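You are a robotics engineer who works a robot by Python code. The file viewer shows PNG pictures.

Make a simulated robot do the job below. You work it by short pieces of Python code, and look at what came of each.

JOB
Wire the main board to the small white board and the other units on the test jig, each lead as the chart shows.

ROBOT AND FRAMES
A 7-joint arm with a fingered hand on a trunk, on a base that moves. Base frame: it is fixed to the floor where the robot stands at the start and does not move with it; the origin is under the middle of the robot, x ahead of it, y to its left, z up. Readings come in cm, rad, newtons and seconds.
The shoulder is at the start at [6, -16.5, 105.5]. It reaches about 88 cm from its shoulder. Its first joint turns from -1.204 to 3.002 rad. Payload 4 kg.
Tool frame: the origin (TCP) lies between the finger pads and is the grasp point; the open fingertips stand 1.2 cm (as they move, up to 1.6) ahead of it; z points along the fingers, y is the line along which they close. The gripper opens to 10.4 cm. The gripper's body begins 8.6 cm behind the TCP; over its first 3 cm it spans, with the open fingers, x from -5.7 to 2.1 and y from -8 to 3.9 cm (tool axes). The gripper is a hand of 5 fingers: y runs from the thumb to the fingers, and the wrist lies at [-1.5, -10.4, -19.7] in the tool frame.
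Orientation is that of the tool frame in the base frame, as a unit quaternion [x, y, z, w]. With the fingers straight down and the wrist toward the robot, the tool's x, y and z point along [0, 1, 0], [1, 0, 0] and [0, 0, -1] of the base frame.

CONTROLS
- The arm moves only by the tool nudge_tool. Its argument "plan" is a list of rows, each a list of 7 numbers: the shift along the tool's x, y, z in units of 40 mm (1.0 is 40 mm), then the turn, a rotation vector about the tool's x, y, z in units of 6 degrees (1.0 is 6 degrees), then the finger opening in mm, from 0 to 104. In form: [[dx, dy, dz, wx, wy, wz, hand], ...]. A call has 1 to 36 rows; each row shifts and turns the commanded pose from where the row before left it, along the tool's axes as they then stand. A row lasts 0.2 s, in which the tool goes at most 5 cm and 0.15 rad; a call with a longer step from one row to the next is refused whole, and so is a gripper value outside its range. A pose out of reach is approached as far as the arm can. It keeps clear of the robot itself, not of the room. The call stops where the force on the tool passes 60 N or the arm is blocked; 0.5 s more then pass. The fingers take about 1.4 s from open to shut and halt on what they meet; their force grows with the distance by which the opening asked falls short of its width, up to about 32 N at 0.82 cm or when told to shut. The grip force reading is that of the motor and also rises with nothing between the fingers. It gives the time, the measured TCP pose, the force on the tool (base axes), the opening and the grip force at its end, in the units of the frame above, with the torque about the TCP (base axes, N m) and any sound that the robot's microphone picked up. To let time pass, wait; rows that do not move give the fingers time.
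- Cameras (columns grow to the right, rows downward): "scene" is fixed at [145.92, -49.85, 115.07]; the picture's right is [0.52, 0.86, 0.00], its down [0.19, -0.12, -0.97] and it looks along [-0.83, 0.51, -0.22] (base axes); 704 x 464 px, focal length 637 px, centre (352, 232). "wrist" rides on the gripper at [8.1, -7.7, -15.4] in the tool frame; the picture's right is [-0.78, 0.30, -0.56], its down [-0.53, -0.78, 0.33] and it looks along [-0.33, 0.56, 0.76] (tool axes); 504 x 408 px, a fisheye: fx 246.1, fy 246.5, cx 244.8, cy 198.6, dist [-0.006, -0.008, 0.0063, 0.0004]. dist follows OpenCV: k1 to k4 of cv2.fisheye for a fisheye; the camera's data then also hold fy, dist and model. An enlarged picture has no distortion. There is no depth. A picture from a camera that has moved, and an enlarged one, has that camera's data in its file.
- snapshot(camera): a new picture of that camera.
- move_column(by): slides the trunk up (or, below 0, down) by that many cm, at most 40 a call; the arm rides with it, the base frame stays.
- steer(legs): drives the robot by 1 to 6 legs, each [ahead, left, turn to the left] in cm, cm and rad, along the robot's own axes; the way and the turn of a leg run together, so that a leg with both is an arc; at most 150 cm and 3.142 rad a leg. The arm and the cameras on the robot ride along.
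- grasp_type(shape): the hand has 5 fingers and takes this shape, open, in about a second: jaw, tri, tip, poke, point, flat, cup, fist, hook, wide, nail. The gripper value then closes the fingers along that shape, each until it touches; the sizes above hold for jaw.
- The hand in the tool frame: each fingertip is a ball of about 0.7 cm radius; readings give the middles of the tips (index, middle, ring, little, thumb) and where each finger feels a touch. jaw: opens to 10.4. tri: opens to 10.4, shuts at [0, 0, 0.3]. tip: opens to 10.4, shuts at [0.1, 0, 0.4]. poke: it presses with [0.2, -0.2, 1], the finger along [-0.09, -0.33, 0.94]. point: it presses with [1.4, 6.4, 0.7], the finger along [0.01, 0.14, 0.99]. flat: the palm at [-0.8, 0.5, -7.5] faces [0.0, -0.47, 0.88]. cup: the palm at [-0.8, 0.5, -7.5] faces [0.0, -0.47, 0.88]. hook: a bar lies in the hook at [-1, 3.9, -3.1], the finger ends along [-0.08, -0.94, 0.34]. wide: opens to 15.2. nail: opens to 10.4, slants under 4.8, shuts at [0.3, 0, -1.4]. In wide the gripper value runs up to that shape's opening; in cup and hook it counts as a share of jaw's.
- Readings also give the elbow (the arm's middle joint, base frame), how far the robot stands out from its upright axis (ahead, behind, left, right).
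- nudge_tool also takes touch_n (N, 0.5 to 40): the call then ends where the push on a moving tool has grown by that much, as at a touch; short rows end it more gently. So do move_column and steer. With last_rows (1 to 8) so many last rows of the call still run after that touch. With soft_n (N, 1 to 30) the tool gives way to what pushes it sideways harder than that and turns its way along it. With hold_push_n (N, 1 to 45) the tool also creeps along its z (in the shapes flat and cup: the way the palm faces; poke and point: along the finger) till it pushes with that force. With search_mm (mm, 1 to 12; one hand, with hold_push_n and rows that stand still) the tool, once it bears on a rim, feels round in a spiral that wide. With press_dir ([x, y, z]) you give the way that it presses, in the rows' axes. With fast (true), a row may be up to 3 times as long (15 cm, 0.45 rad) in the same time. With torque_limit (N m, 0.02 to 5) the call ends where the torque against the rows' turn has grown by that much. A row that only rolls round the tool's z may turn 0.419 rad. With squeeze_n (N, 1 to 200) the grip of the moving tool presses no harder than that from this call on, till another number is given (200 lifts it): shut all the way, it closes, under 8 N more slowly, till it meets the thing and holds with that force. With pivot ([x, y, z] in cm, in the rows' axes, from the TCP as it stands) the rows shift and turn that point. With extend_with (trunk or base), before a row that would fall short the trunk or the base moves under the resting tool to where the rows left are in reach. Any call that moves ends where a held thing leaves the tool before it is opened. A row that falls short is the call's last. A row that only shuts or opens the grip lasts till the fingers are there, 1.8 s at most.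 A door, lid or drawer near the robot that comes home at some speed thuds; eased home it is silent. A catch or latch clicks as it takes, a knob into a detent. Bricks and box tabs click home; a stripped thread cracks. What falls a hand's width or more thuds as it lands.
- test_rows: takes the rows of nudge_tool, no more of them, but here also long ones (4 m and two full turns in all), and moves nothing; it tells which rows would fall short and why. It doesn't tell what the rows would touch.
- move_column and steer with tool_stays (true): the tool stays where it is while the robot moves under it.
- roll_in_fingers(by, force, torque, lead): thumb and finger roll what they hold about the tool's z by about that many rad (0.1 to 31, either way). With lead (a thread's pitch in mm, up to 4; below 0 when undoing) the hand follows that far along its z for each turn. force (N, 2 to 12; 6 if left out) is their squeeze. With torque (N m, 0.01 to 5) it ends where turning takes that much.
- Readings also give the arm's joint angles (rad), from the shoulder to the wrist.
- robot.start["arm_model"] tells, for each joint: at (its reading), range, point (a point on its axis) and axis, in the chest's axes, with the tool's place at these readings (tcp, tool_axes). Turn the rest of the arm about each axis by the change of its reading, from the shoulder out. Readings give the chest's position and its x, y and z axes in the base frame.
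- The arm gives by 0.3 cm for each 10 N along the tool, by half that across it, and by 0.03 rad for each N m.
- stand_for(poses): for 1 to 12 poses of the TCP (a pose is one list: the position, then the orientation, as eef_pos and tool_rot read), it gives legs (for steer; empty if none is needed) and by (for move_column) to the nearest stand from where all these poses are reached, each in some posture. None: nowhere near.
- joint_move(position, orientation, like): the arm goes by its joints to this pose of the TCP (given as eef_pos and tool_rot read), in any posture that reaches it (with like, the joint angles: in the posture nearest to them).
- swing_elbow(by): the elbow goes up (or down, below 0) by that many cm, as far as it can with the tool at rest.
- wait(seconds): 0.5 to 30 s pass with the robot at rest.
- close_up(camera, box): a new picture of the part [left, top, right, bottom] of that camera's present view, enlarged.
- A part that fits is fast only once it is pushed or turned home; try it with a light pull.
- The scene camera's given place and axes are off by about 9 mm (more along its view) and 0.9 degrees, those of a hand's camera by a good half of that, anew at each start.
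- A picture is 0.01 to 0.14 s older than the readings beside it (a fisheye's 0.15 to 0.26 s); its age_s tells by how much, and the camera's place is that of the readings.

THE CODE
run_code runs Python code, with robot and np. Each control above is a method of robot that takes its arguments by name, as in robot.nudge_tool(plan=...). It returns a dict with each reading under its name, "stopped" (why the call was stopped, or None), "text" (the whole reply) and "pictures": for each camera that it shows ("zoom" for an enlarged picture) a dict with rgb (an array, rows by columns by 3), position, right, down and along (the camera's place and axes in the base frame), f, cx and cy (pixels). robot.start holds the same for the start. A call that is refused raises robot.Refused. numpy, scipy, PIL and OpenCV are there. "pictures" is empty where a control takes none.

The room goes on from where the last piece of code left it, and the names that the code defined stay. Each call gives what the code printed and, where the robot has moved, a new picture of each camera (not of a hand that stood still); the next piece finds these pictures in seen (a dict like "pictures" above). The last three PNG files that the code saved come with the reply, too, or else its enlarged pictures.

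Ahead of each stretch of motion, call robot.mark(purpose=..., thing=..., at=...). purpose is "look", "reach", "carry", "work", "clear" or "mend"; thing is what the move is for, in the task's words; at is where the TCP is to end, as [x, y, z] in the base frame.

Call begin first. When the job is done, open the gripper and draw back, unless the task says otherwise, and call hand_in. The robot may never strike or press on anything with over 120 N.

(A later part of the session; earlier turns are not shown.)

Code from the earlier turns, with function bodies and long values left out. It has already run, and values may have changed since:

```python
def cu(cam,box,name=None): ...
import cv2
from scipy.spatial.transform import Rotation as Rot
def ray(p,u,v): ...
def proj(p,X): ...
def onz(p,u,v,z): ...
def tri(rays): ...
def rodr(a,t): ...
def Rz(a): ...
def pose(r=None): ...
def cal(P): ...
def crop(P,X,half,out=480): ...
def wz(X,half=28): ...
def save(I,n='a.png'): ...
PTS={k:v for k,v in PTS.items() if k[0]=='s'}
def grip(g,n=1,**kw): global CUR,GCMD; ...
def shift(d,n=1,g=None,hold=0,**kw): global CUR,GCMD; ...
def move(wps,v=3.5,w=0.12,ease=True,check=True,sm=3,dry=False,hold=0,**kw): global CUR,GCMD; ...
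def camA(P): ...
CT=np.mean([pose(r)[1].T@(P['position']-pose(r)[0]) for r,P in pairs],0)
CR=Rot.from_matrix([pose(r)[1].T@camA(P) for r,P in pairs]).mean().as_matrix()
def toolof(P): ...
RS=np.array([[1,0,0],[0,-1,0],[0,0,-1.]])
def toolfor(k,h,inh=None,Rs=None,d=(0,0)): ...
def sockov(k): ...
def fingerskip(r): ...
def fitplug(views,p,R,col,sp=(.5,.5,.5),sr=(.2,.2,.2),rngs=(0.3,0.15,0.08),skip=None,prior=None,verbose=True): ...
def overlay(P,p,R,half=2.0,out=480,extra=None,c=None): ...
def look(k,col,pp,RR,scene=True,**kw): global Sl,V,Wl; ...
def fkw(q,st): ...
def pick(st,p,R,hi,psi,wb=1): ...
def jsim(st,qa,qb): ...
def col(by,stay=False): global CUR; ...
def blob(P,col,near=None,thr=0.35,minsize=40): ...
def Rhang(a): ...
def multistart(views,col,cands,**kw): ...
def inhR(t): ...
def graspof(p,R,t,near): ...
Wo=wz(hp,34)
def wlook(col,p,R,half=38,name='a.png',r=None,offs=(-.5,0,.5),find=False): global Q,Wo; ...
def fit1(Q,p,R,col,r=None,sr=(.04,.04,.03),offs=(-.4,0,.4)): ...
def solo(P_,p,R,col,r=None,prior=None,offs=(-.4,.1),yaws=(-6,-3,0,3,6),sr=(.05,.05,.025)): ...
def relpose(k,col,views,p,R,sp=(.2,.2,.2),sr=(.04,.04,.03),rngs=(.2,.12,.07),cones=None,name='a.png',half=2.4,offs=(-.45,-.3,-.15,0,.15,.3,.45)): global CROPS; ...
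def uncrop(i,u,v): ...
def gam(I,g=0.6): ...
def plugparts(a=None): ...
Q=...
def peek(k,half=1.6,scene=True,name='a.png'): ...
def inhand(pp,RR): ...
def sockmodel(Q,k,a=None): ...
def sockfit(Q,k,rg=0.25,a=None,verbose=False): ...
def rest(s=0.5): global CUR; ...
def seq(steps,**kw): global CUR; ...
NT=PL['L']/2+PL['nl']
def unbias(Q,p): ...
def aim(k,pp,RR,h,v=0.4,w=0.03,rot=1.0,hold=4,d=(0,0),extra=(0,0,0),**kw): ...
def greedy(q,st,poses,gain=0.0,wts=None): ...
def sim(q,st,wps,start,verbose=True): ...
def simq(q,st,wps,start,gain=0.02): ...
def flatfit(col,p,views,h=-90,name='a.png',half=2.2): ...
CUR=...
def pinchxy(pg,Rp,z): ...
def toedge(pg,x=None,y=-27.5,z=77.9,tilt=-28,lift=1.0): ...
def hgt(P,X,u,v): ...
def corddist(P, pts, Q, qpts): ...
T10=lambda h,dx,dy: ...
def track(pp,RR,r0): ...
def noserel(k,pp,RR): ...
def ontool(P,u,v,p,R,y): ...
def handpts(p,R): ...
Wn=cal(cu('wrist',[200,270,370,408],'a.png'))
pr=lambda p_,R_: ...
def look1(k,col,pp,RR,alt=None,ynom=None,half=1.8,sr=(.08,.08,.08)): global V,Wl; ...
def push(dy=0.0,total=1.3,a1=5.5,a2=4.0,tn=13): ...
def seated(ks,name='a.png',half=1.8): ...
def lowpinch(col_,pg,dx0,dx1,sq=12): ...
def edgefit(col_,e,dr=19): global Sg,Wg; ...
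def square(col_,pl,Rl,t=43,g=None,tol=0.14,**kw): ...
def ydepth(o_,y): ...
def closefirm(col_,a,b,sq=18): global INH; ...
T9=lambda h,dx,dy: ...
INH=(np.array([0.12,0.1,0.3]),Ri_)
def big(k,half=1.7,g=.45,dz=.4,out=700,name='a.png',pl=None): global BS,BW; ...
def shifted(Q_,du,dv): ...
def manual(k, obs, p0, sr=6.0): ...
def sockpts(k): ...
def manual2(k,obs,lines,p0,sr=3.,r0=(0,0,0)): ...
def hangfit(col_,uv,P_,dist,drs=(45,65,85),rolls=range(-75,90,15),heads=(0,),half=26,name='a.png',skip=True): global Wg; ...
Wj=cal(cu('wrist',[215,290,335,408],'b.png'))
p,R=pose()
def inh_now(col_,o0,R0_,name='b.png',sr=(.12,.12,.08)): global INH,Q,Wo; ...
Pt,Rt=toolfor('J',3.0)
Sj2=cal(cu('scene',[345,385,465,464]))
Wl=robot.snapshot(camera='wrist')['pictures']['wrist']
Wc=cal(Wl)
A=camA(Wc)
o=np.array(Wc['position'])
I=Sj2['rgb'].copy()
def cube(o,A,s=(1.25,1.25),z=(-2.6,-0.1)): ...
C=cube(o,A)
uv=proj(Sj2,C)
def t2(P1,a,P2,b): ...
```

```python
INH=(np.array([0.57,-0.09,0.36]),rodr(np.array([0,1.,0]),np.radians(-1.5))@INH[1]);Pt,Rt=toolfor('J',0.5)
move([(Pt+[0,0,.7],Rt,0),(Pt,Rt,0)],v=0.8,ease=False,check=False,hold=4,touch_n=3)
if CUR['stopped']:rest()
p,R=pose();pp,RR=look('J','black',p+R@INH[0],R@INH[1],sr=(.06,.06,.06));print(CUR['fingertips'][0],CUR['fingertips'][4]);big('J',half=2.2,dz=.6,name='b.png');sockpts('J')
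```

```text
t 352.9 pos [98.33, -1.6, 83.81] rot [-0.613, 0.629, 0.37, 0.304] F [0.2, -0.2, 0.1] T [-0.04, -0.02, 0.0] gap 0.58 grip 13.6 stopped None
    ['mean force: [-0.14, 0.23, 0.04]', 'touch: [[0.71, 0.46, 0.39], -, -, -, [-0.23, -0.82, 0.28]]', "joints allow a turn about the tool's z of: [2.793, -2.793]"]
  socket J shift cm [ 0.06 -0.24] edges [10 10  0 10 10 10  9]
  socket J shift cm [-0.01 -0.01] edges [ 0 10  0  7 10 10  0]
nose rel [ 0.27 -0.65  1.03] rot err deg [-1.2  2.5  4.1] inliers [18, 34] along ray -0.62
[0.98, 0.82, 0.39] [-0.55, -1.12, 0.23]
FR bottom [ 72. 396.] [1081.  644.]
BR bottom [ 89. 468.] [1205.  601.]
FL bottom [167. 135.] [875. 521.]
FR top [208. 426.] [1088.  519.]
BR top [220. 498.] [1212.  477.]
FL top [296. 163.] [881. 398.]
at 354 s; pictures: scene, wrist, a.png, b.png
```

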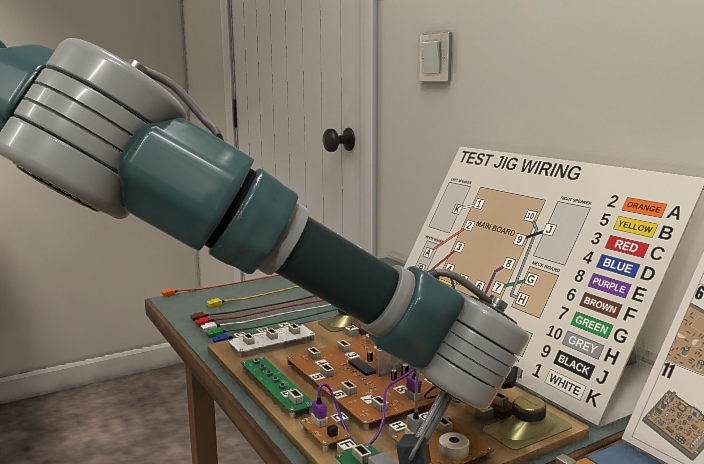

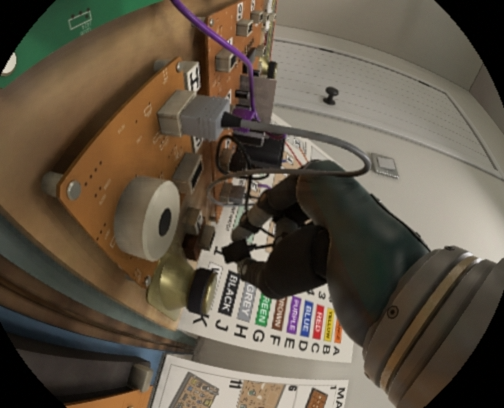

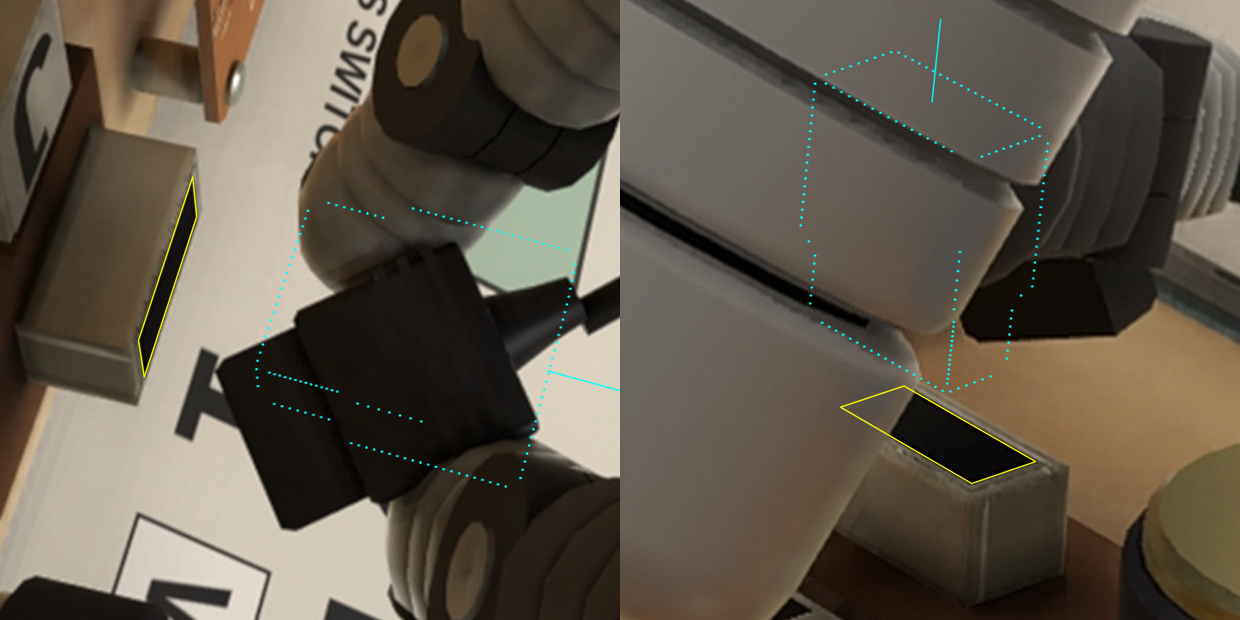

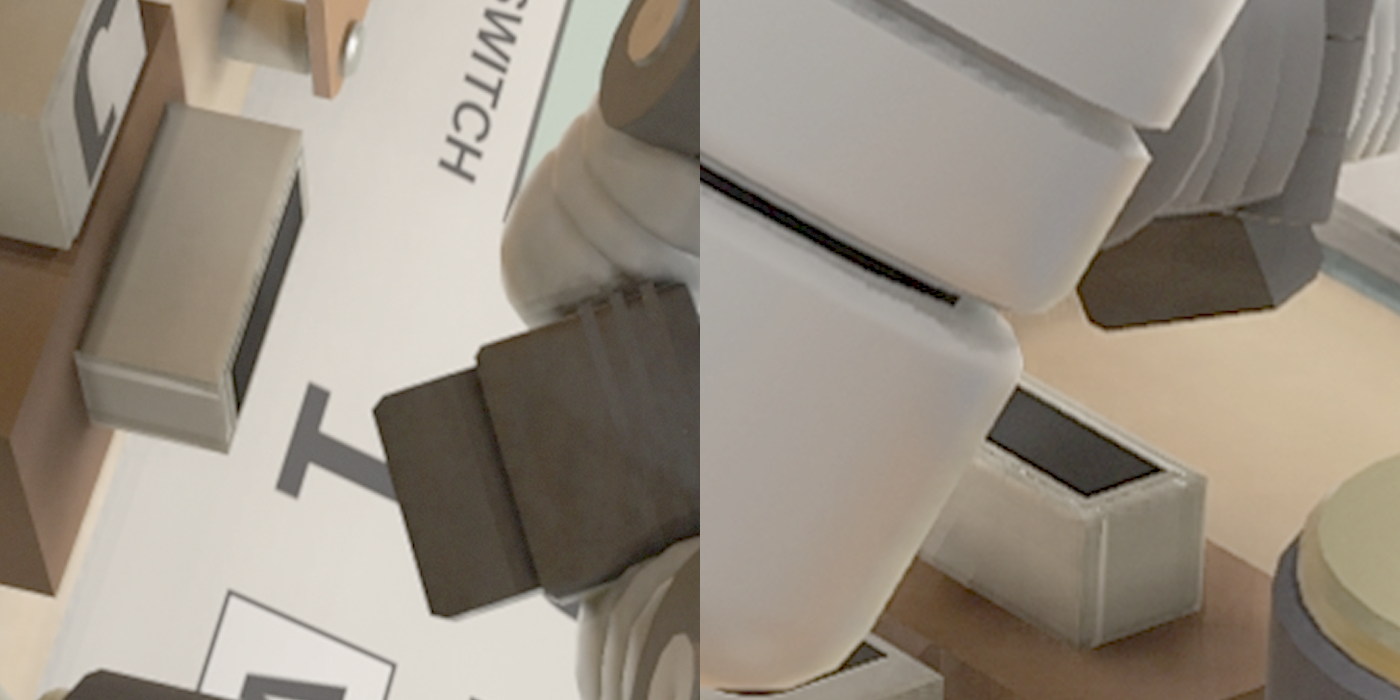

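```python
robot.mark(purpose='mend',thing='black plug turned in the pinch',at=[98.3,-1.6,83.8])
grip(0,n=5,squeeze_n=4);print(CUR['fingertips'][0],CUR['fingertips'][4]);big('J',half=2.6,dz=1.3)
```

```text
t 355.3 pos [98.34, -1.61, 83.81] rot [-0.613, 0.629, 0.37, 0.304] F [-1.1, -0.8, -0.1] T [0.02, 0.0, 0.02] gap 0.8 grip 4.3 stopped None
    ['mean force: [-0.26, 0.11, 0.11]', 'touch: [[-0.05, 0.53, 0.45], -, -, -, [-0.38, -1.04, 0.33]]', "joints allow a turn about the tool's z of: [2.793, -2.793]"]
[0.08, 1.06, 0.36] [-0.44, -1.53, 0.27]
at 355 s; pictures: scene, wrist, a.png
```

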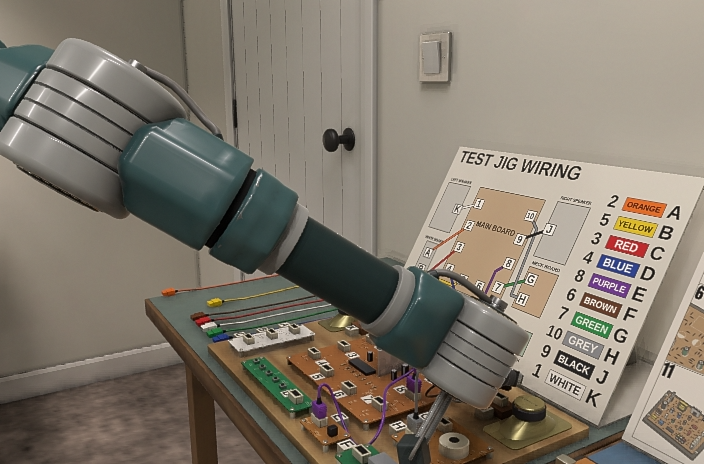

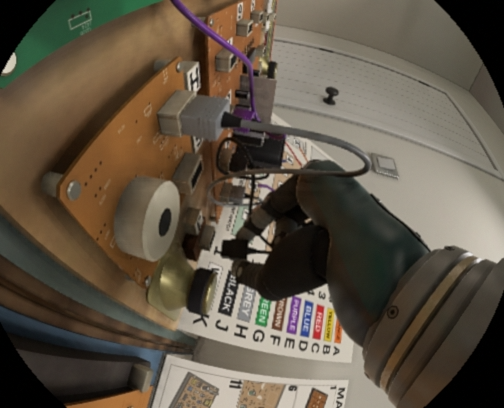

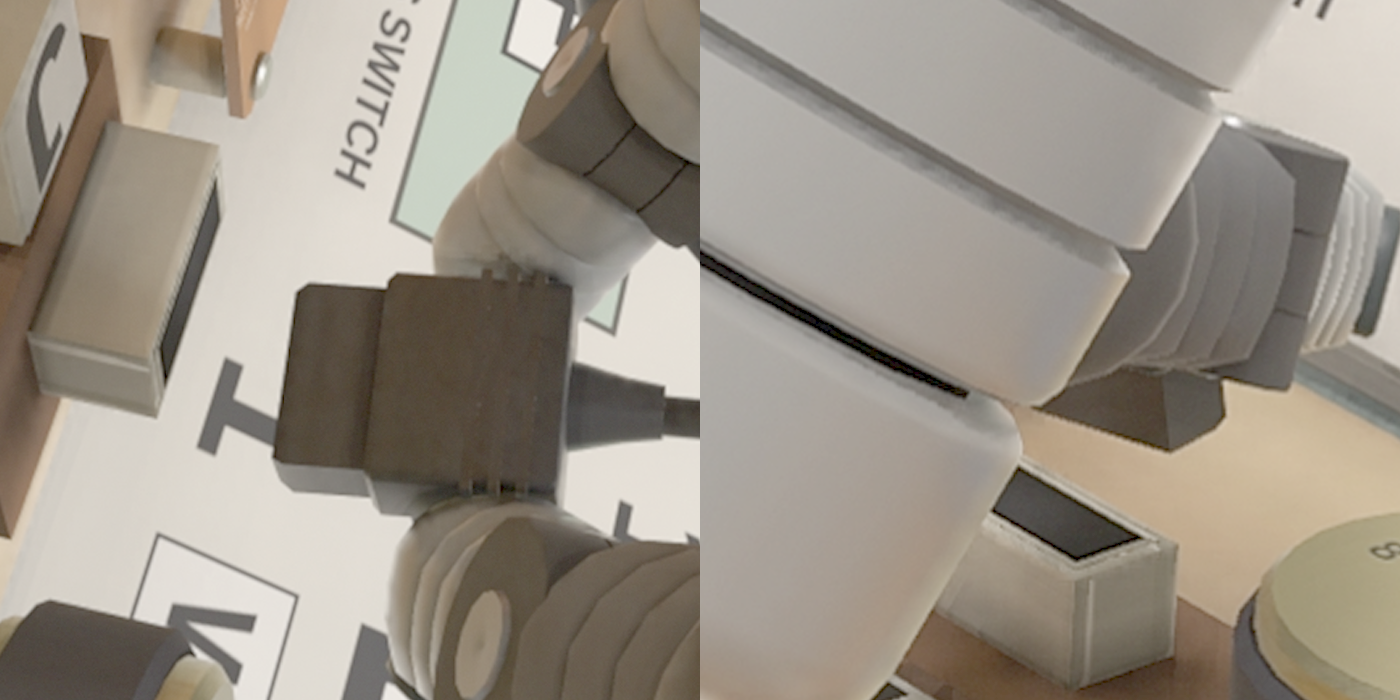

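```python
rest(1.5);print(CUR['fingertips'][0],CUR['fingertips'][4]);big('J',half=2.6,dz=1.3)
```

```text
t 356.8 pos [98.34, -1.61, 83.81] rot [-0.613, 0.629, 0.37, 0.304] F [0.5, -0.4, 0.0] T [0.01, 0.03, -0.01] gap 0.64 grip 4.0 stopped None
    ['mean force: [-0.06, -0.08, 0.1]', 'touch: [[-0.03, 0.52, 0.43], -, -, -, [-0.31, -1.0, 0.27]]']
[0.08, 1.06, 0.36] [-0.44, -1.53, 0.27]
at 357 s; pictures: scene, wrist, a.png
```

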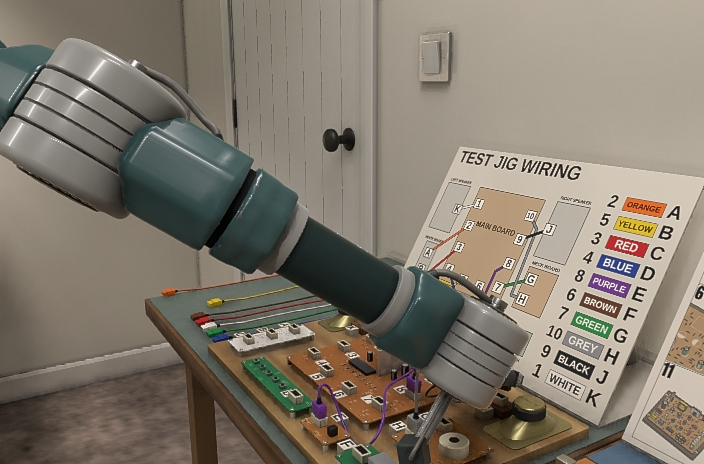

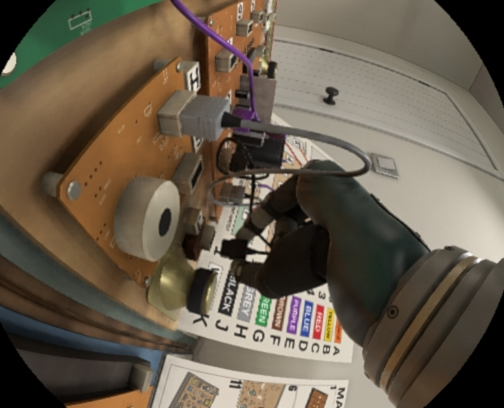

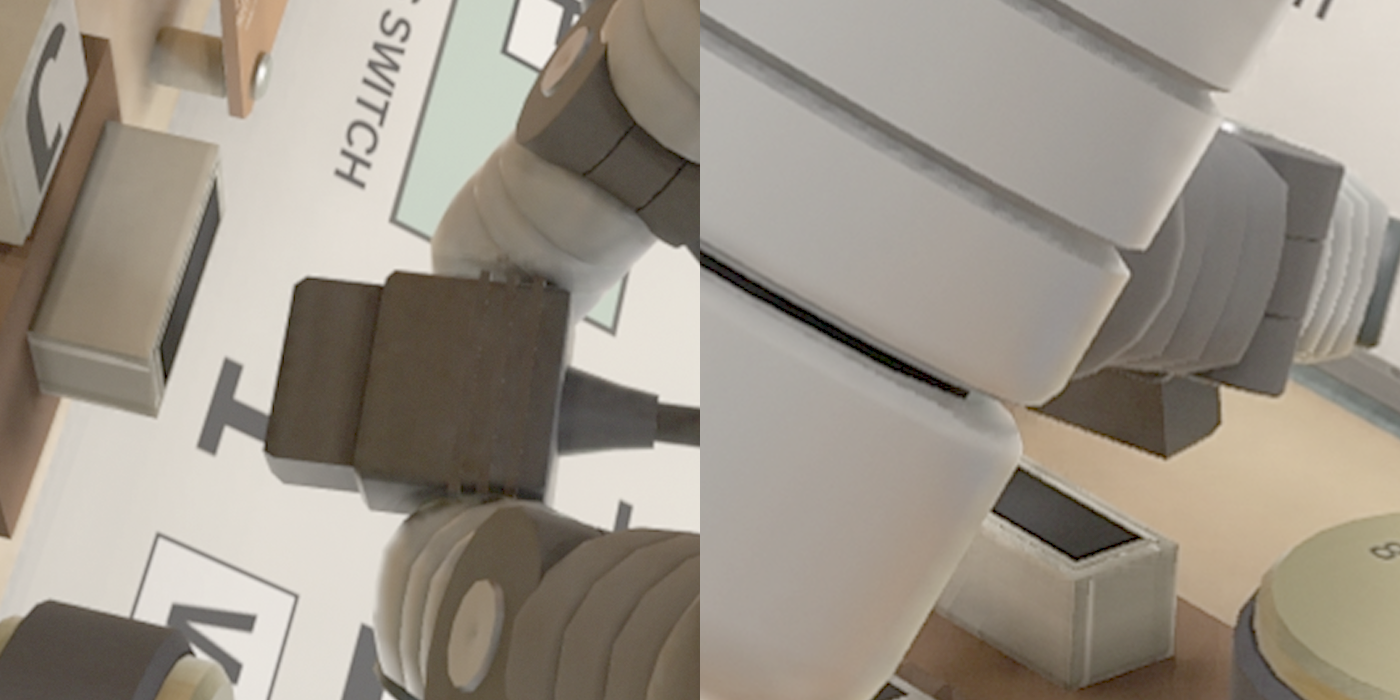

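```python
def anch(Q_,k):
    d,ok,sc=sockfit(Q_,k,0.3);print('  anchor',(d/sc).round(2),ok);return shifted(Q_,d[0],d[1])
BWa,BSa=anch(BW,'J'),anch(BS,'J')
obs=[(BWa,(-.705,-.33,-1.275),305,279),(BWa,(-.645,-.28,-1.385),294,291),(BWa,(.645,-.28,-1.385),265,452),(BWa,(.79,-.45,-.69),355,467),(BWa,(-.79,-.45,-.66),392,271),(BWa,(-.79,-.45,.68),569,290),(BWa,(.705,.33,-1.275),283,485),
     (BSa,(.645,-.28,-1.385),466,456),(BSa,(.705,.33,-1.275),521,420),(BSa,(-.645,-.28,-1.385),328,409)]
pp,RR=manual2('J',obs,[],PTS['sJ']+[0.5,0,2],sr=8)
a,b=fitplug([BWa,BSa],pp,RR,'black',sp=(.05,.05,.05),sr=(.05,.05,.05),rngs=(.08,.05),skip=fingerskip(CUR));print(noserel('J',a,b),np.degrees(Rot.from_matrix(b@RS.T).as_rotvec()))
c=PTS['sJ']+[0,0,1.3];save(np.hstack([gam(overlay(Q_,a,b,2.2,700,sockov('J'),c=c),.5) for Q_ in(BWa,BSa)]))
```

```text
anchor [ 0.07 -0.24] [10 10  0 10 10 10 10]
  anchor [-0.01 -0.  ] [ 0 10  0  7 10 10  0]
nose [0.47 0.32 0.83] rot [ 1.4 -6.1  3.3] sd [0.03 0.06 0.02 1.97 0.86 1.59] res [ 0.9 -0.7 -0.2 -1.5 -0.1 -0.3  0.3  1.5 -0.2 -0.7  0.3 -0.6  0.2  1.  -0.7  0.6  1.2  0.6  0.9 -0.2]
black fit shift [-0.02  0.01 -0.  ] turn [-0.5 -0.7 -3.1] inliers 67 / 78
[0.44 0.3  0.83] [ 0.7  -5.49  6.41]
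at 357 s; pictures: a.png
```

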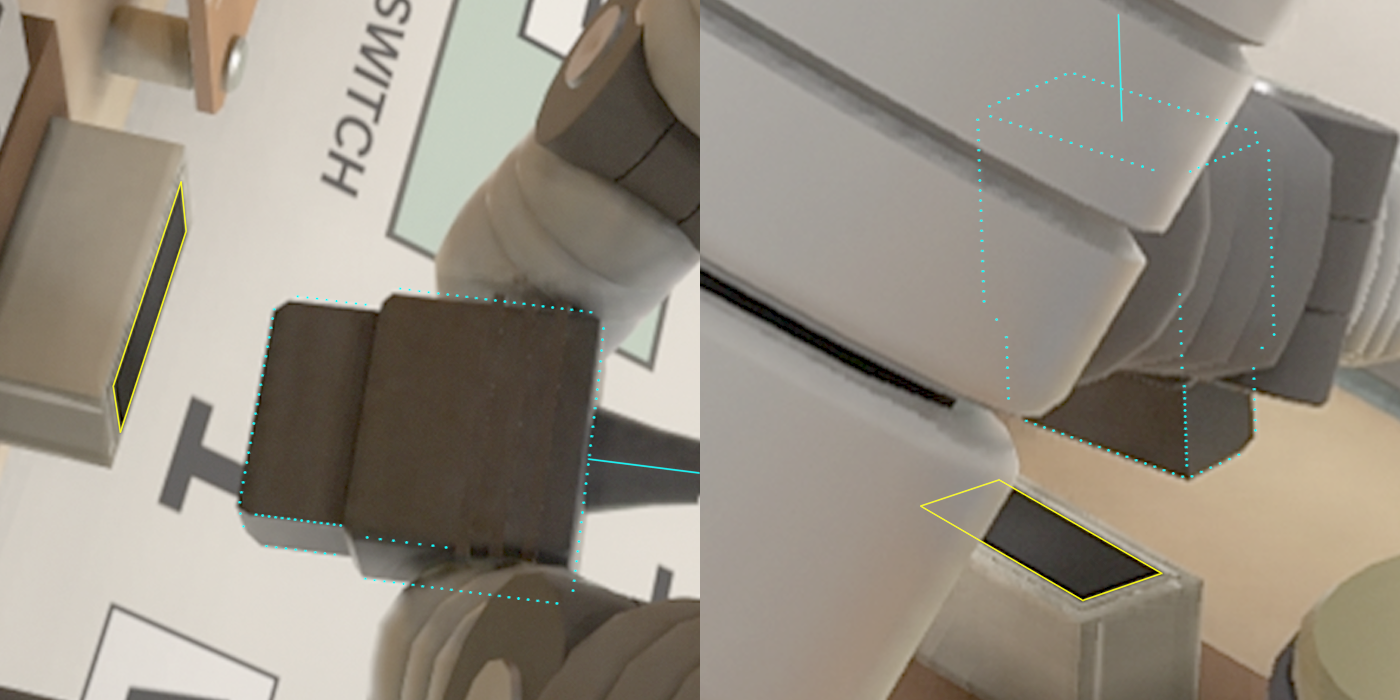

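```python
pp,RR=a,b
def aimpose(k,pp,RR,h,d=(0,0),extra=(0,0,0)):
    p,R=pose();Rs=RS if RR[0,0]>0 else RS@Rz(np.pi)
    dR=Rot.from_rotvec(np.radians(extra)).as_matrix()@Rs@RR.T;nose=pp+RR[:,2]*NT;tgt=PTS['s'+k]+[d[0],d[1],h]
    return tgt+dR@(p-nose),dR@R
def camcube(p,R):return cube(p+R@CT,R@CR,s=(1.15,1.15),z=(-2.3,0))
def thumbgap(p,R):
    # distance of thumb parts to the right speaker's magnet
    t=np.array(CUR['fingertips'])[4];out=[]
    for s_,r_ in ((0,.7),(.5,.72),(1,.9)):
        X=p+R@(t+(np.array([0.1,-2.59,-1.69])+(t-[0,-1.32,.3])*.7-t)*s_);rho=np.hypot(X[0]-102.56,X[1]+1.32)
        out.append(min(np.hypot(max(rho-1.83,0),max(X[2]-81.85,0)),np.hypot(max(rho-1.6,0),max(X[2]-82.15,0)))-r_)
    return np.round(out,2)
for ex in ((0,0,0),(-5,-1,2)):
    P_,R_=aimpose('J',pp,RR,-0.25,extra=ex);C=camcube(P_,R_);print(ex,P_,'cam low',C[np.argsort(C[:,2])[:4]].round(1).tolist(),'thumb',thumbgap(P_,R_))
```

```text
(0, 0, 0) [98.04 -1.84 82.77] cam low [[103.5, -20.3, 81.9], [104.7, -22.3, 82.0], [105.5, -19.1, 82.1], [106.6, -21.1, 82.2]] thumb [0.7  0.62 0.75]
(-5, -1, 2) [98.02 -1.68 82.79] cam low [[104.1, -19.9, 83.6], [106.1, -18.7, 83.8], [105.3, -21.9, 83.9], [107.3, -20.6, 84.1]] thumb [0.73 0.62 0.76]
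at 357 s; pictures: none, as the robot has not moved
```

```python
robot.mark(purpose='work',thing='black plug into socket J',at=[98.1,-1.7,82.2])
r0=CUR;P_,R_=aimpose('J',pp,RR,0.28,extra=(-5,0,2))
move([(P_,R_,0)],v=0.4,w=0.04,ease=False,check=False,hold=4,touch_n=3)
if CUR['stopped']:rest()
pp,RR=track(pp,RR,r0);print('tracked',noserel('J',pp,RR),CUR['fingertips'][0],CUR['fingertips'][4])
def look2(k,col_,pp,RR,half=2.0,rng=.2,scene=True,g=.55):
    global BWa,BSa
    big(k,half=half+.4,dz=.7);BWa=anch(BW,k);Vs=[BWa]
    if scene:BSa=anch(BS,k);Vs.append(BSa)
    d=pp-BWa['position'];d/=np.linalg.norm(d);sk=fingerskip(CUR)
    p1,R1=multistart([BWa],col_,[(pp+[dx,0,dz],RR) for dx in(-.15,.15) for dz in(-.12,.12)],sp=(.4,.4,.4),sr=(.05,.06,.04),rngs=(rng,.12,.07),skip=sk,prior=lambda a,b:[(a-pp)@d/0.02])
    res=[]
    for s_ in(-.25,-.12,0,.12,.25):
        a,b=fitplug(Vs,p1+d*s_,R1,col_,sp=(.15,.15,.15),sr=(.03,.03,.03),rngs=(.08,.05),skip=sk,verbose=False)
        n=[int((np.abs(((proj(P,a+M@b.T)-e)*N).sum(1))/sc<0.02).sum()) for P,M,e,N,sc in fitplug.E];res.append((n[0]+2*sum(n[1:]),a,b,n))
        print('  ',s_,noserel(k,a,b),np.degrees(Rot.from_matrix(b@(RS if b[0,0]>0 else RS@Rz(np.pi)).T).as_rotvec()).round(1),n)
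    _,a,b,n=max(res,key=lambda x:x[0]);c=PTS['s'+k]+[0,0,.7];print('nose',noserel(k,a,b))
    save(np.hstack([gam(overlay(Q_,a,b,half,700,sockov(k),c=c),g) for Q_ in Vs]));return a,b
pp,RR=look2('J','black',pp,RR)
```

```text
t 358.6 pos [97.86, -1.72, 83.07] rot [-0.584, 0.683, 0.352, 0.261] F [-0.3, 0.3, -0.3] T [0.01, -0.02, -0.01] gap 0.64 grip 3.5 stopped None
    ['mean force: [-0.04, -0.3, -0.01]', 'touch: [[0.0, 0.52, 0.36], -, -, -, [-0.33, -0.99, 0.28]]', "joints allow a turn about the tool's z of: [2.618, -3.142]"]
tracked [-0.18 -0.03  0.03] [0.08, 1.06, 0.36] [-0.44, -1.53, 0.27]
  anchor [ 0.01 -0.1 ] [10 10  0 10 10 10 10]
  anchor [-0.01  0.  ] [10 10  0 10 10  3  7]
best inliers 57
   -0.25 [-0.04 -0.11  0.25] [-2.8 -0.1  2. ] [54, 12]
   -0.12 [-0.05 -0.07  0.24] [-4.6  0.5  1.7] [50, 11]
   0 [-0.1   0.08  0.22] [-2.9 -0.1  1.9] [54, 12]
   0.12 [-0.13  0.19  0.2 ] [-1.6  0.2  2.1] [50, 12]
   0.25 [-0.14  0.21  0.19] [-1.2  0.3  2.1] [49, 11]
nose [-0.04 -0.11  0.25]
at 359 s; pictures: scene, wrist, a.png
```

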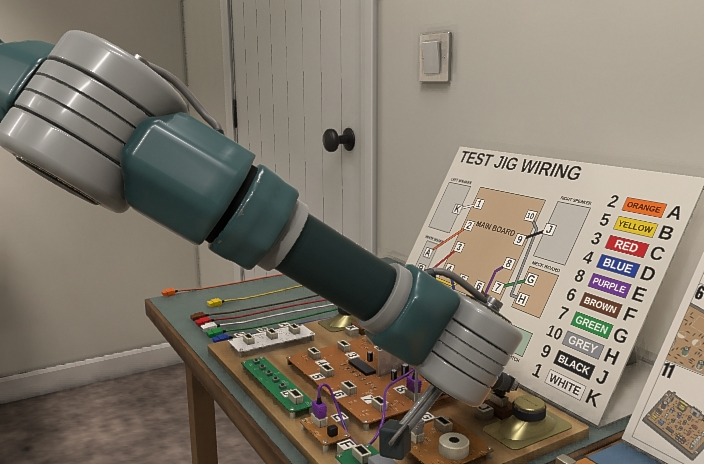

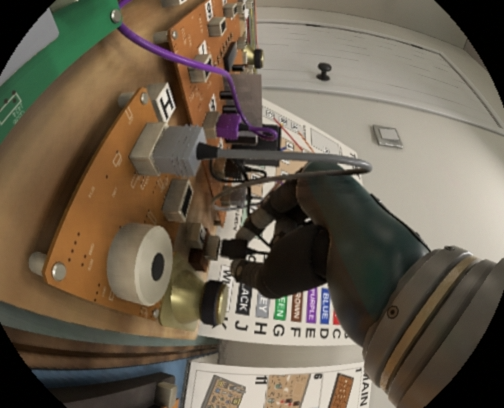

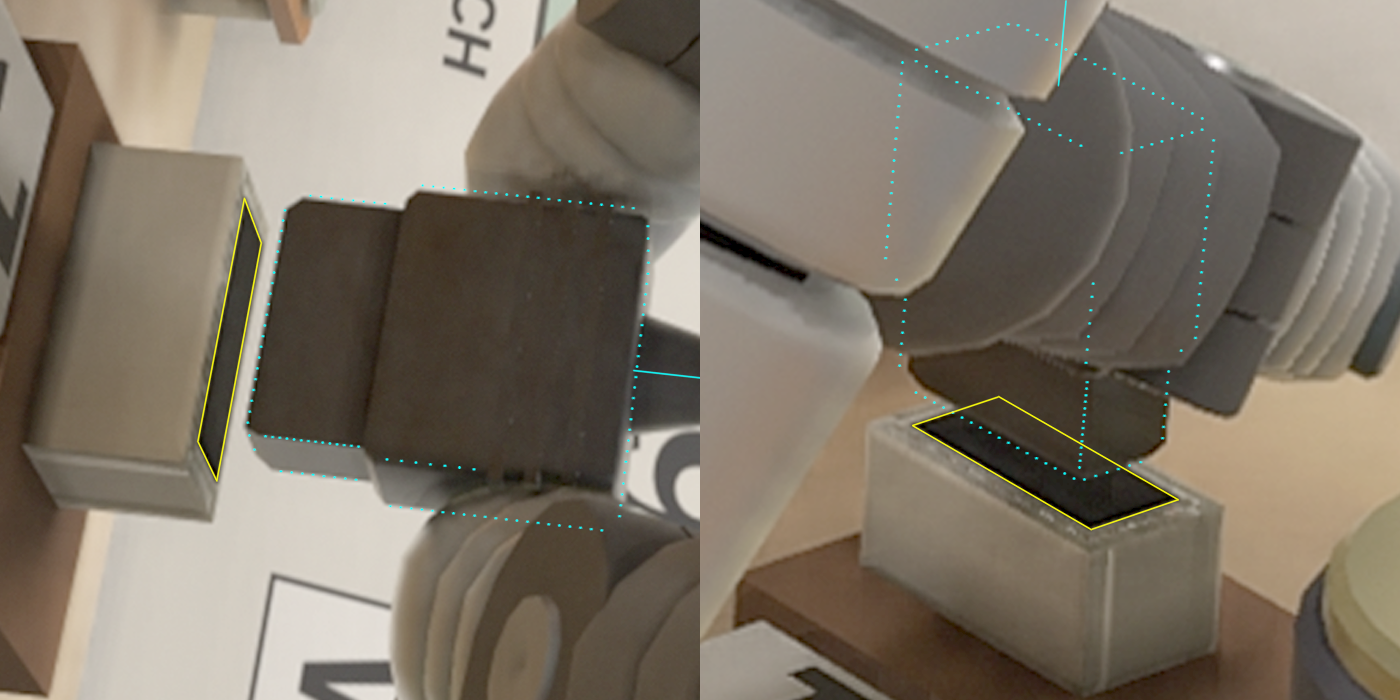

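```python
pp=pp+[-0.01,0.04,0];r0=CUR;e=noserel('J',pp,RR)
shift([-e[0]-0.01,-e[1],-0.12],hold=3);pp,RR=track(pp,RR,r0);e=noserel('J',pp,RR);print(e)
if np.hypot(e[0]+.01,e[1])<0.12:
    r0=CUR;shift([(-e[0]-.01)*.7,-e[1]*.7,-0.6],n=4,hold=3,touch_n=3)
    if CUR['stopped']:rest()
    pp,RR=track(pp,RR,r0);print(noserel('J',pp,RR),CUR['fingertips'][0],CUR['fingertips'][4])
big('J')
```

```text
t 359.4 pos [97.95, -1.54, 83.15] rot [-0.584, 0.683, 0.352, 0.261] F [-0.6, 0.6, -0.2] T [0.01, 0.02, 0.0] gap 0.64 grip 4.2 stopped None
    ['mean force: [-0.25, 0.39, -0.08]', 'touch: [[-0.03, 0.5, 0.39], -, -, -, [-0.31, -1.0, 0.28]]', "joints allow a turn about the tool's z of: [2.618, -3.142]"]
[0.04 0.11 0.33]
at 359 s; pictures: scene, wrist, a.png
```

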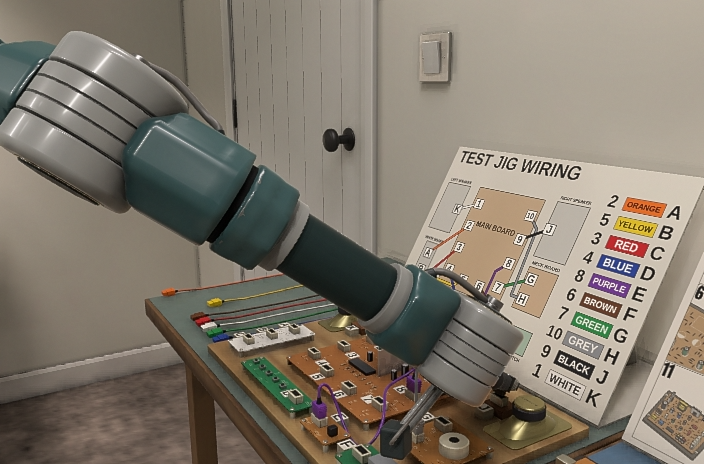

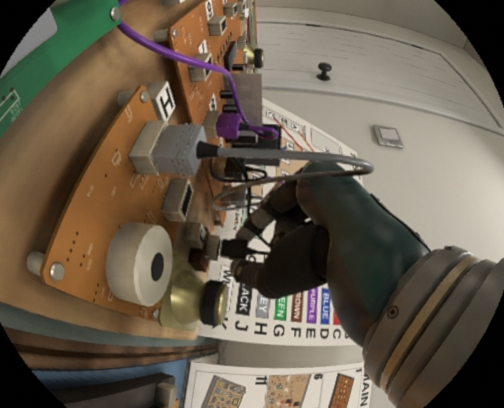

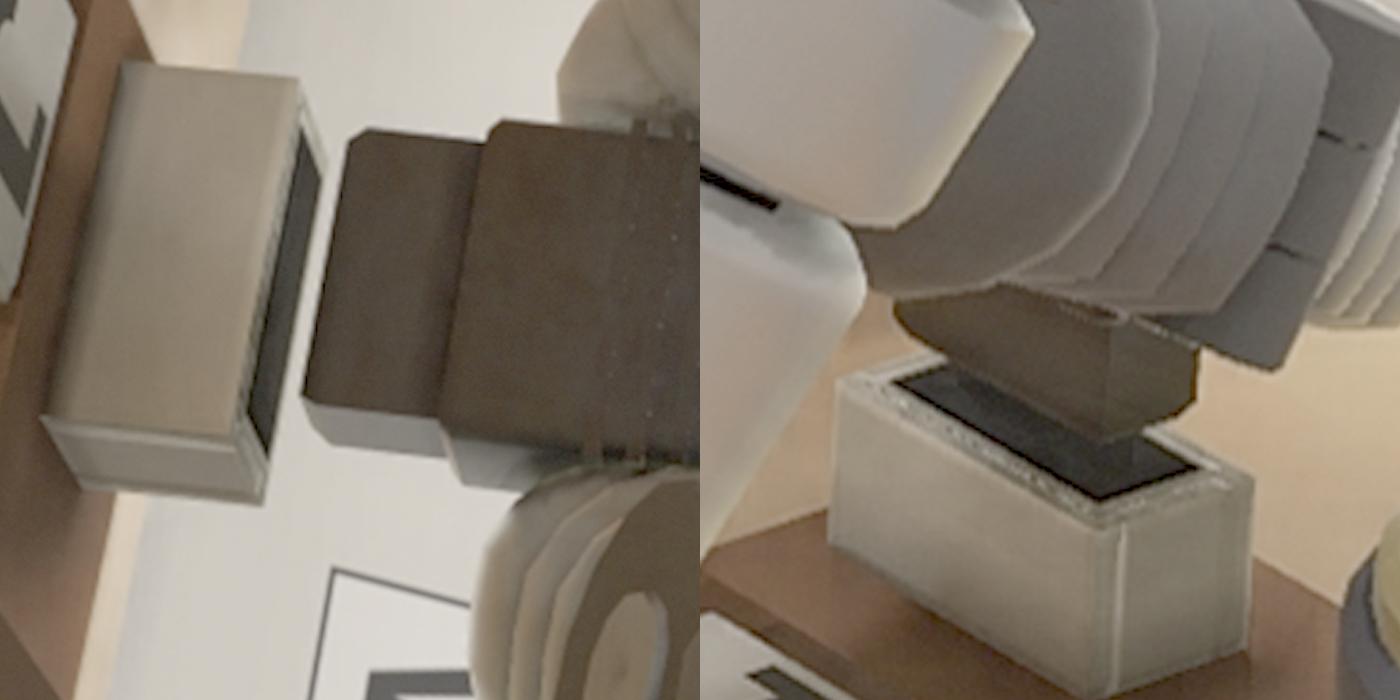

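```python
pp=PTS['sJ']+[-0.03,0.03,0.22]-RR[:,2]*NT
pp,RR=look2('J','black',pp,RR,rng=.15)
```

```text
anchor [ 0.06 -0.25] [10 10  0 10 10 10 10]
  anchor [-0.01  0.  ] [10 10  0 10 10  3  8]
best inliers 53
   -0.25 [ 0.04 -0.35  0.27] [-4.9 -0.7  2.2] [46, 21]
   -0.12 [-0.05 -0.08  0.24] [-4.3 -1.3  2.4] [46, 13]
   0 [-0.06 -0.04  0.21] [-7.3 -1.9  1.9] [50, 20]
   0.12 [-0.09  0.07  0.2 ] [-5.6 -1.8  2.1] [46, 18]
   0.25 [-0.12  0.17  0.2 ] [-3.8 -1.9  2.3] [46, 19]
nose [-0.06 -0.04  0.21]
at 359 s; pictures: a.png
```

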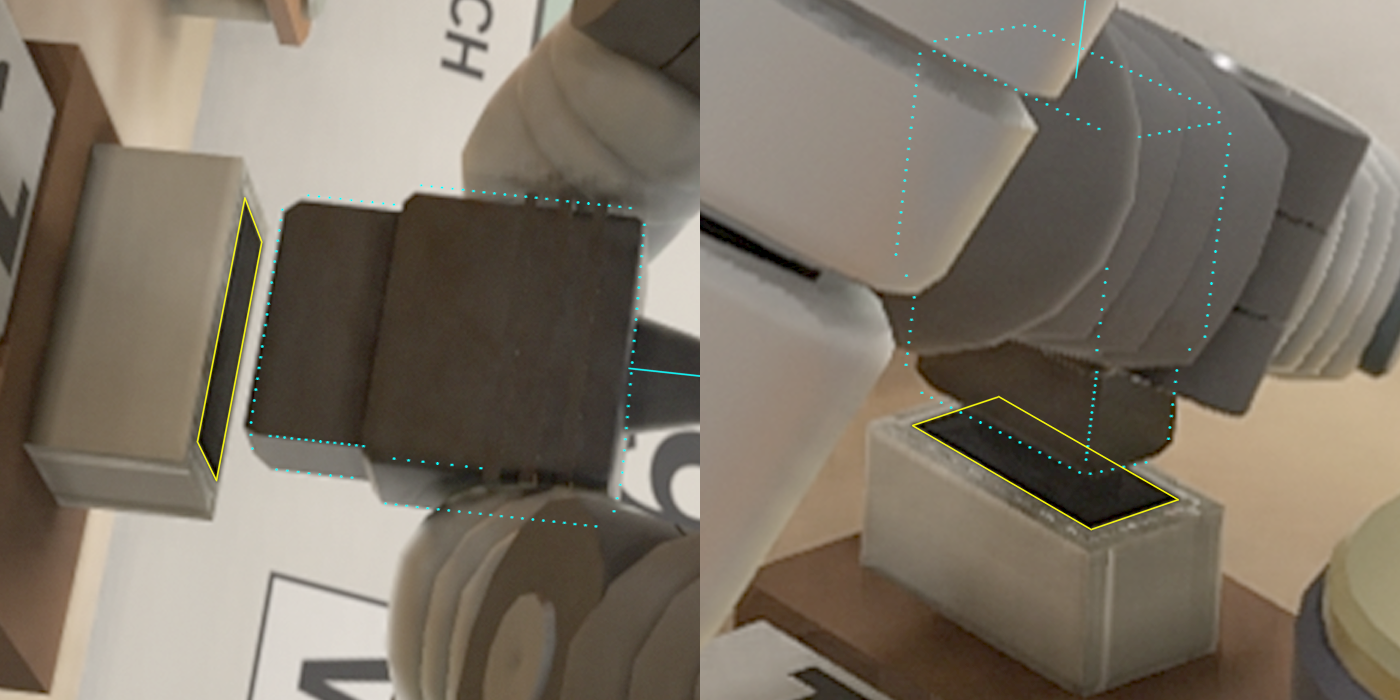

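```python
shift([0.04,0,-0.75],n=5,hold=3,touch_n=3)
if CUR['stopped']:rest()
print(CUR['fingertips'][0],CUR['fingertips'][4]);big('J')
```

```text
t 361.0 pos [98.11, -1.62, 82.62] rot [-0.584, 0.683, 0.352, 0.261] F [0.3, 0.8, 3.5] T [0.06, -0.01, 0.01] gap 0.66 grip 3.8 stopped stopped in row 5: the force on the tool changed by as much as was asked; the commanded pose now lies on the row's line, as far along as the tool got
    ['touch: [[-0.06, 0.57, 0.4], -, -, -, [-0.35, -1.0, 0.41]]', "joints allow a turn about the tool's z of: [2.618, -3.142]", "stopped in row 5: the force on the tool changed by as much as was asked; the commanded pose now lies on the row's line, as far along as the tool got"]
t 361.5 pos [98.1, -1.62, 82.62] rot [-0.584, 0.683, 0.352, 0.261] F [0.7, 0.5, 2.0] T [0.0, 0.01, 0.0] gap 0.66 grip 4.0 stopped None
    ['mean force: [1.2, 0.98, 2.26]', 'touch: [[-0.01, 0.57, 0.37], -, -, -, [-0.31, -0.99, 0.4]]']
[0.11, 1.1, 0.49] [-0.43, -1.54, 0.24]
at 361 s; pictures: scene, wrist, a.png
```

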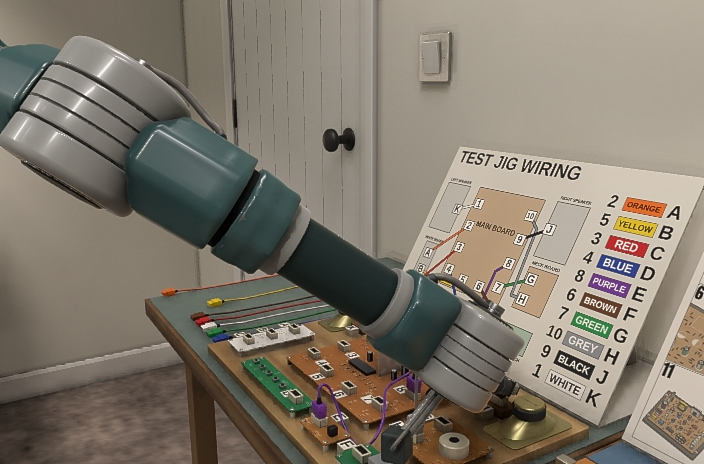

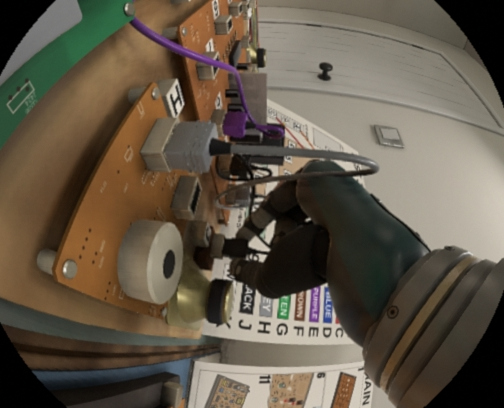

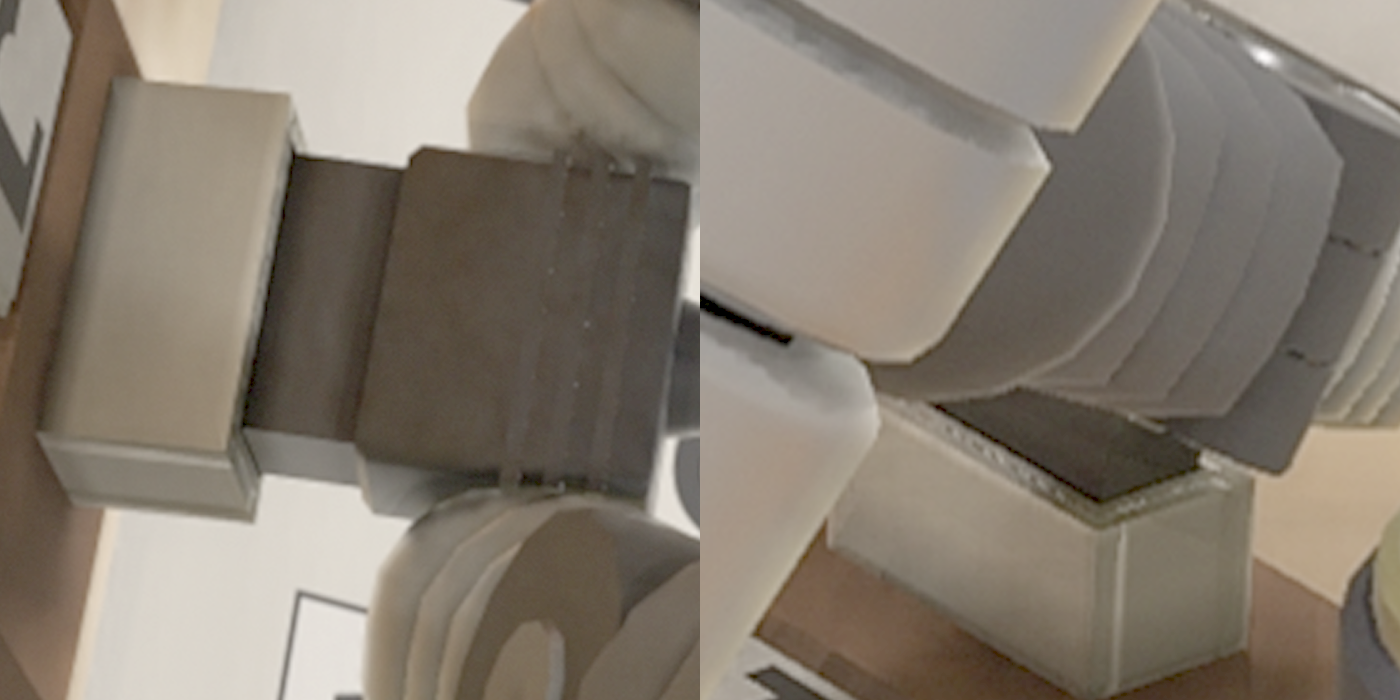

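```python
p,R=pose();ax=R[:,2]*0.9-R[:,0]*0.25;ax/=np.linalg.norm(ax)
seq([([0.14,0.03,-0.3],ax*1.0,3),([0.05,-0.08,-0.6],ax*2.5,4),([0,0,0],None,3)],piv=np.array([0.2,0.1,-0.2]),squeeze_n=11,touch_n=10)
if CUR['stopped']:rest()
print(CUR['fingertips'][0],CUR['fingertips'][4],thumbgap(*pose()));big('J')
```

```text
t 363.6 pos [98.08, -1.52, 82.34] rot [-0.566, 0.696, 0.367, 0.247] F [-2.0, 1.4, 11.0] T [0.04, 0.03, -0.01] gap 0.66 grip 11.2 stopped None
    ['mean force: [-2.06, 1.48, 10.56]', 'touch: [[0.1, 0.84, 0.44], -, -, -, [-0.49, -0.68, 0.37]]', "joints allow a turn about the tool's z of: [2.443, -3.142]"]
[0.18, 1.11, 0.47] [-0.62, -1.22, 0.2] [0.75 0.44 0.36]
at 364 s; pictures: scene, wrist, a.png
```

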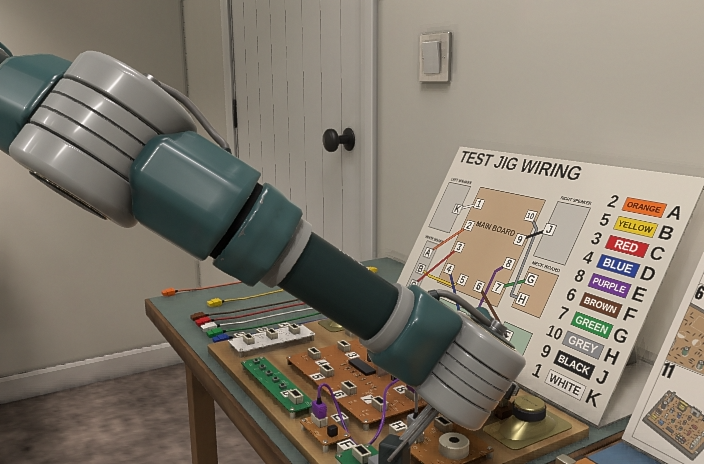

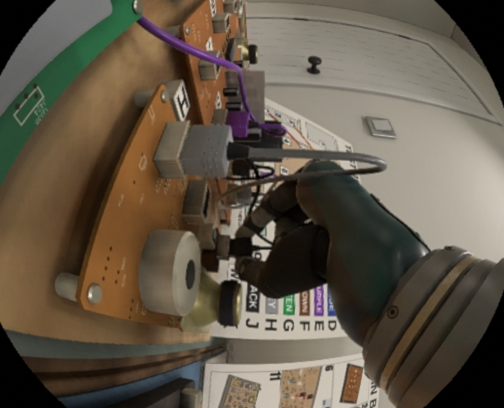

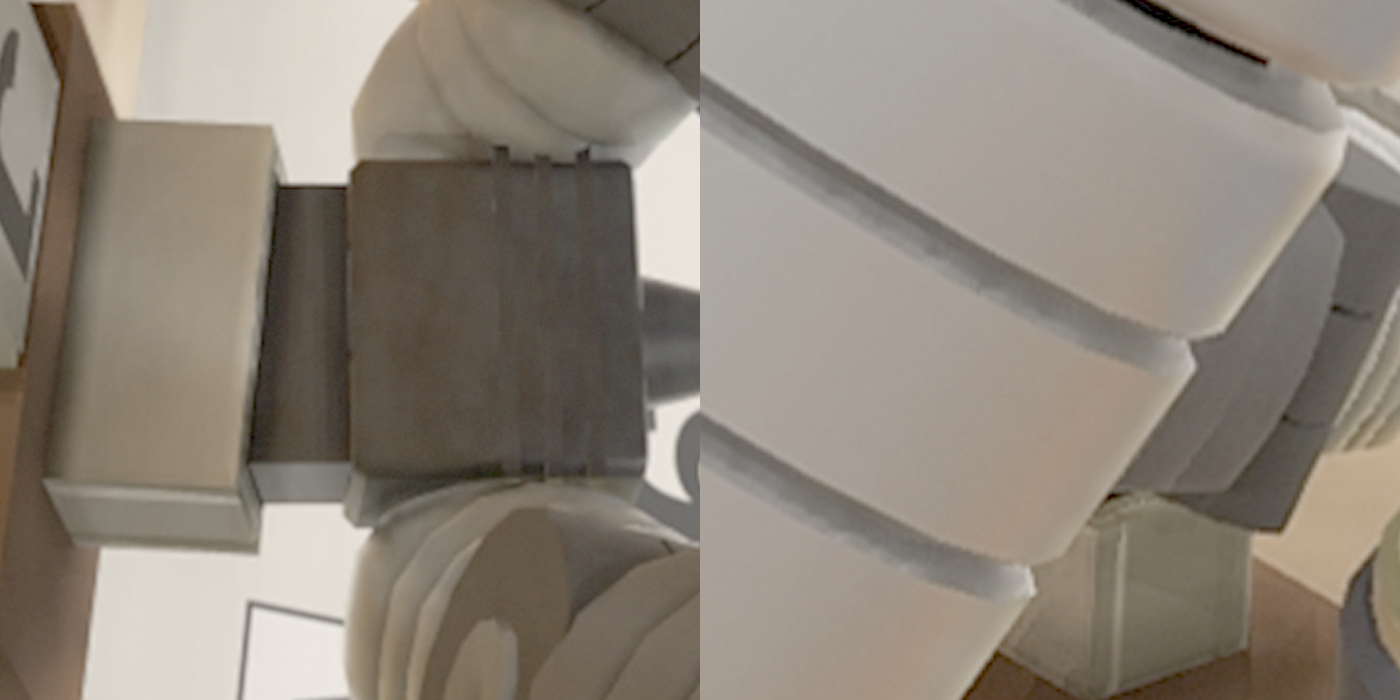

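```python
seq([([0.0,0.18,-0.35],ax*3.0+np.array([-1.5,0,0]),5),([0,0,0],None,3)],piv=np.array([0.2,0.1,-0.2]),squeeze_n=12,touch_n=5)
if CUR['stopped']:rest()
C=camcube(*pose());print(CUR['fingertips'][0],CUR['fingertips'][4],thumbgap(*pose()),C[C[:,2].argmin()]);big('J')
```

```text
t 365.3 pos [98.18, -1.43, 82.26] rot [-0.553, 0.711, 0.371, 0.227] F [-1.1, -2.0, 5.6] T [0.01, 0.05, 0.04] gap 0.67 grip 11.9 stopped stopped in row 6: the force on the tool changed by as much as was asked; the commanded pose now lies on the row's line, as far along as the tool got
    ['touch: [[-0.05, 0.76, 0.42], -, -, -, [-0.42, -0.86, 0.36]]', "joints allow a turn about the tool's z of: [2.443, -3.142]", "stopped in row 6: the force on the tool changed by as much as was asked; the commanded pose now lies on the row's line, as far along as the tool got"]
t 365.8 pos [98.17, -1.43, 82.26] rot [-0.553, 0.711, 0.371, 0.227] F [-1.0, -1.6, 6.8] T [-0.03, -0.04, 0.01] gap 0.67 grip 11.9 stopped None
    ['mean force: [-0.72, -2.26, 5.97]', 'touch: [[-0.09, 0.8, 0.36], -, -, -, [-0.4, -0.85, 0.27]]']
[0.12, 1.15, 0.53] [-0.59, -1.26, 0.22] [0.57 0.22 0.12] [105.56 -18.77  82.6 ]
at 366 s; pictures: scene, wrist, a.png
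```

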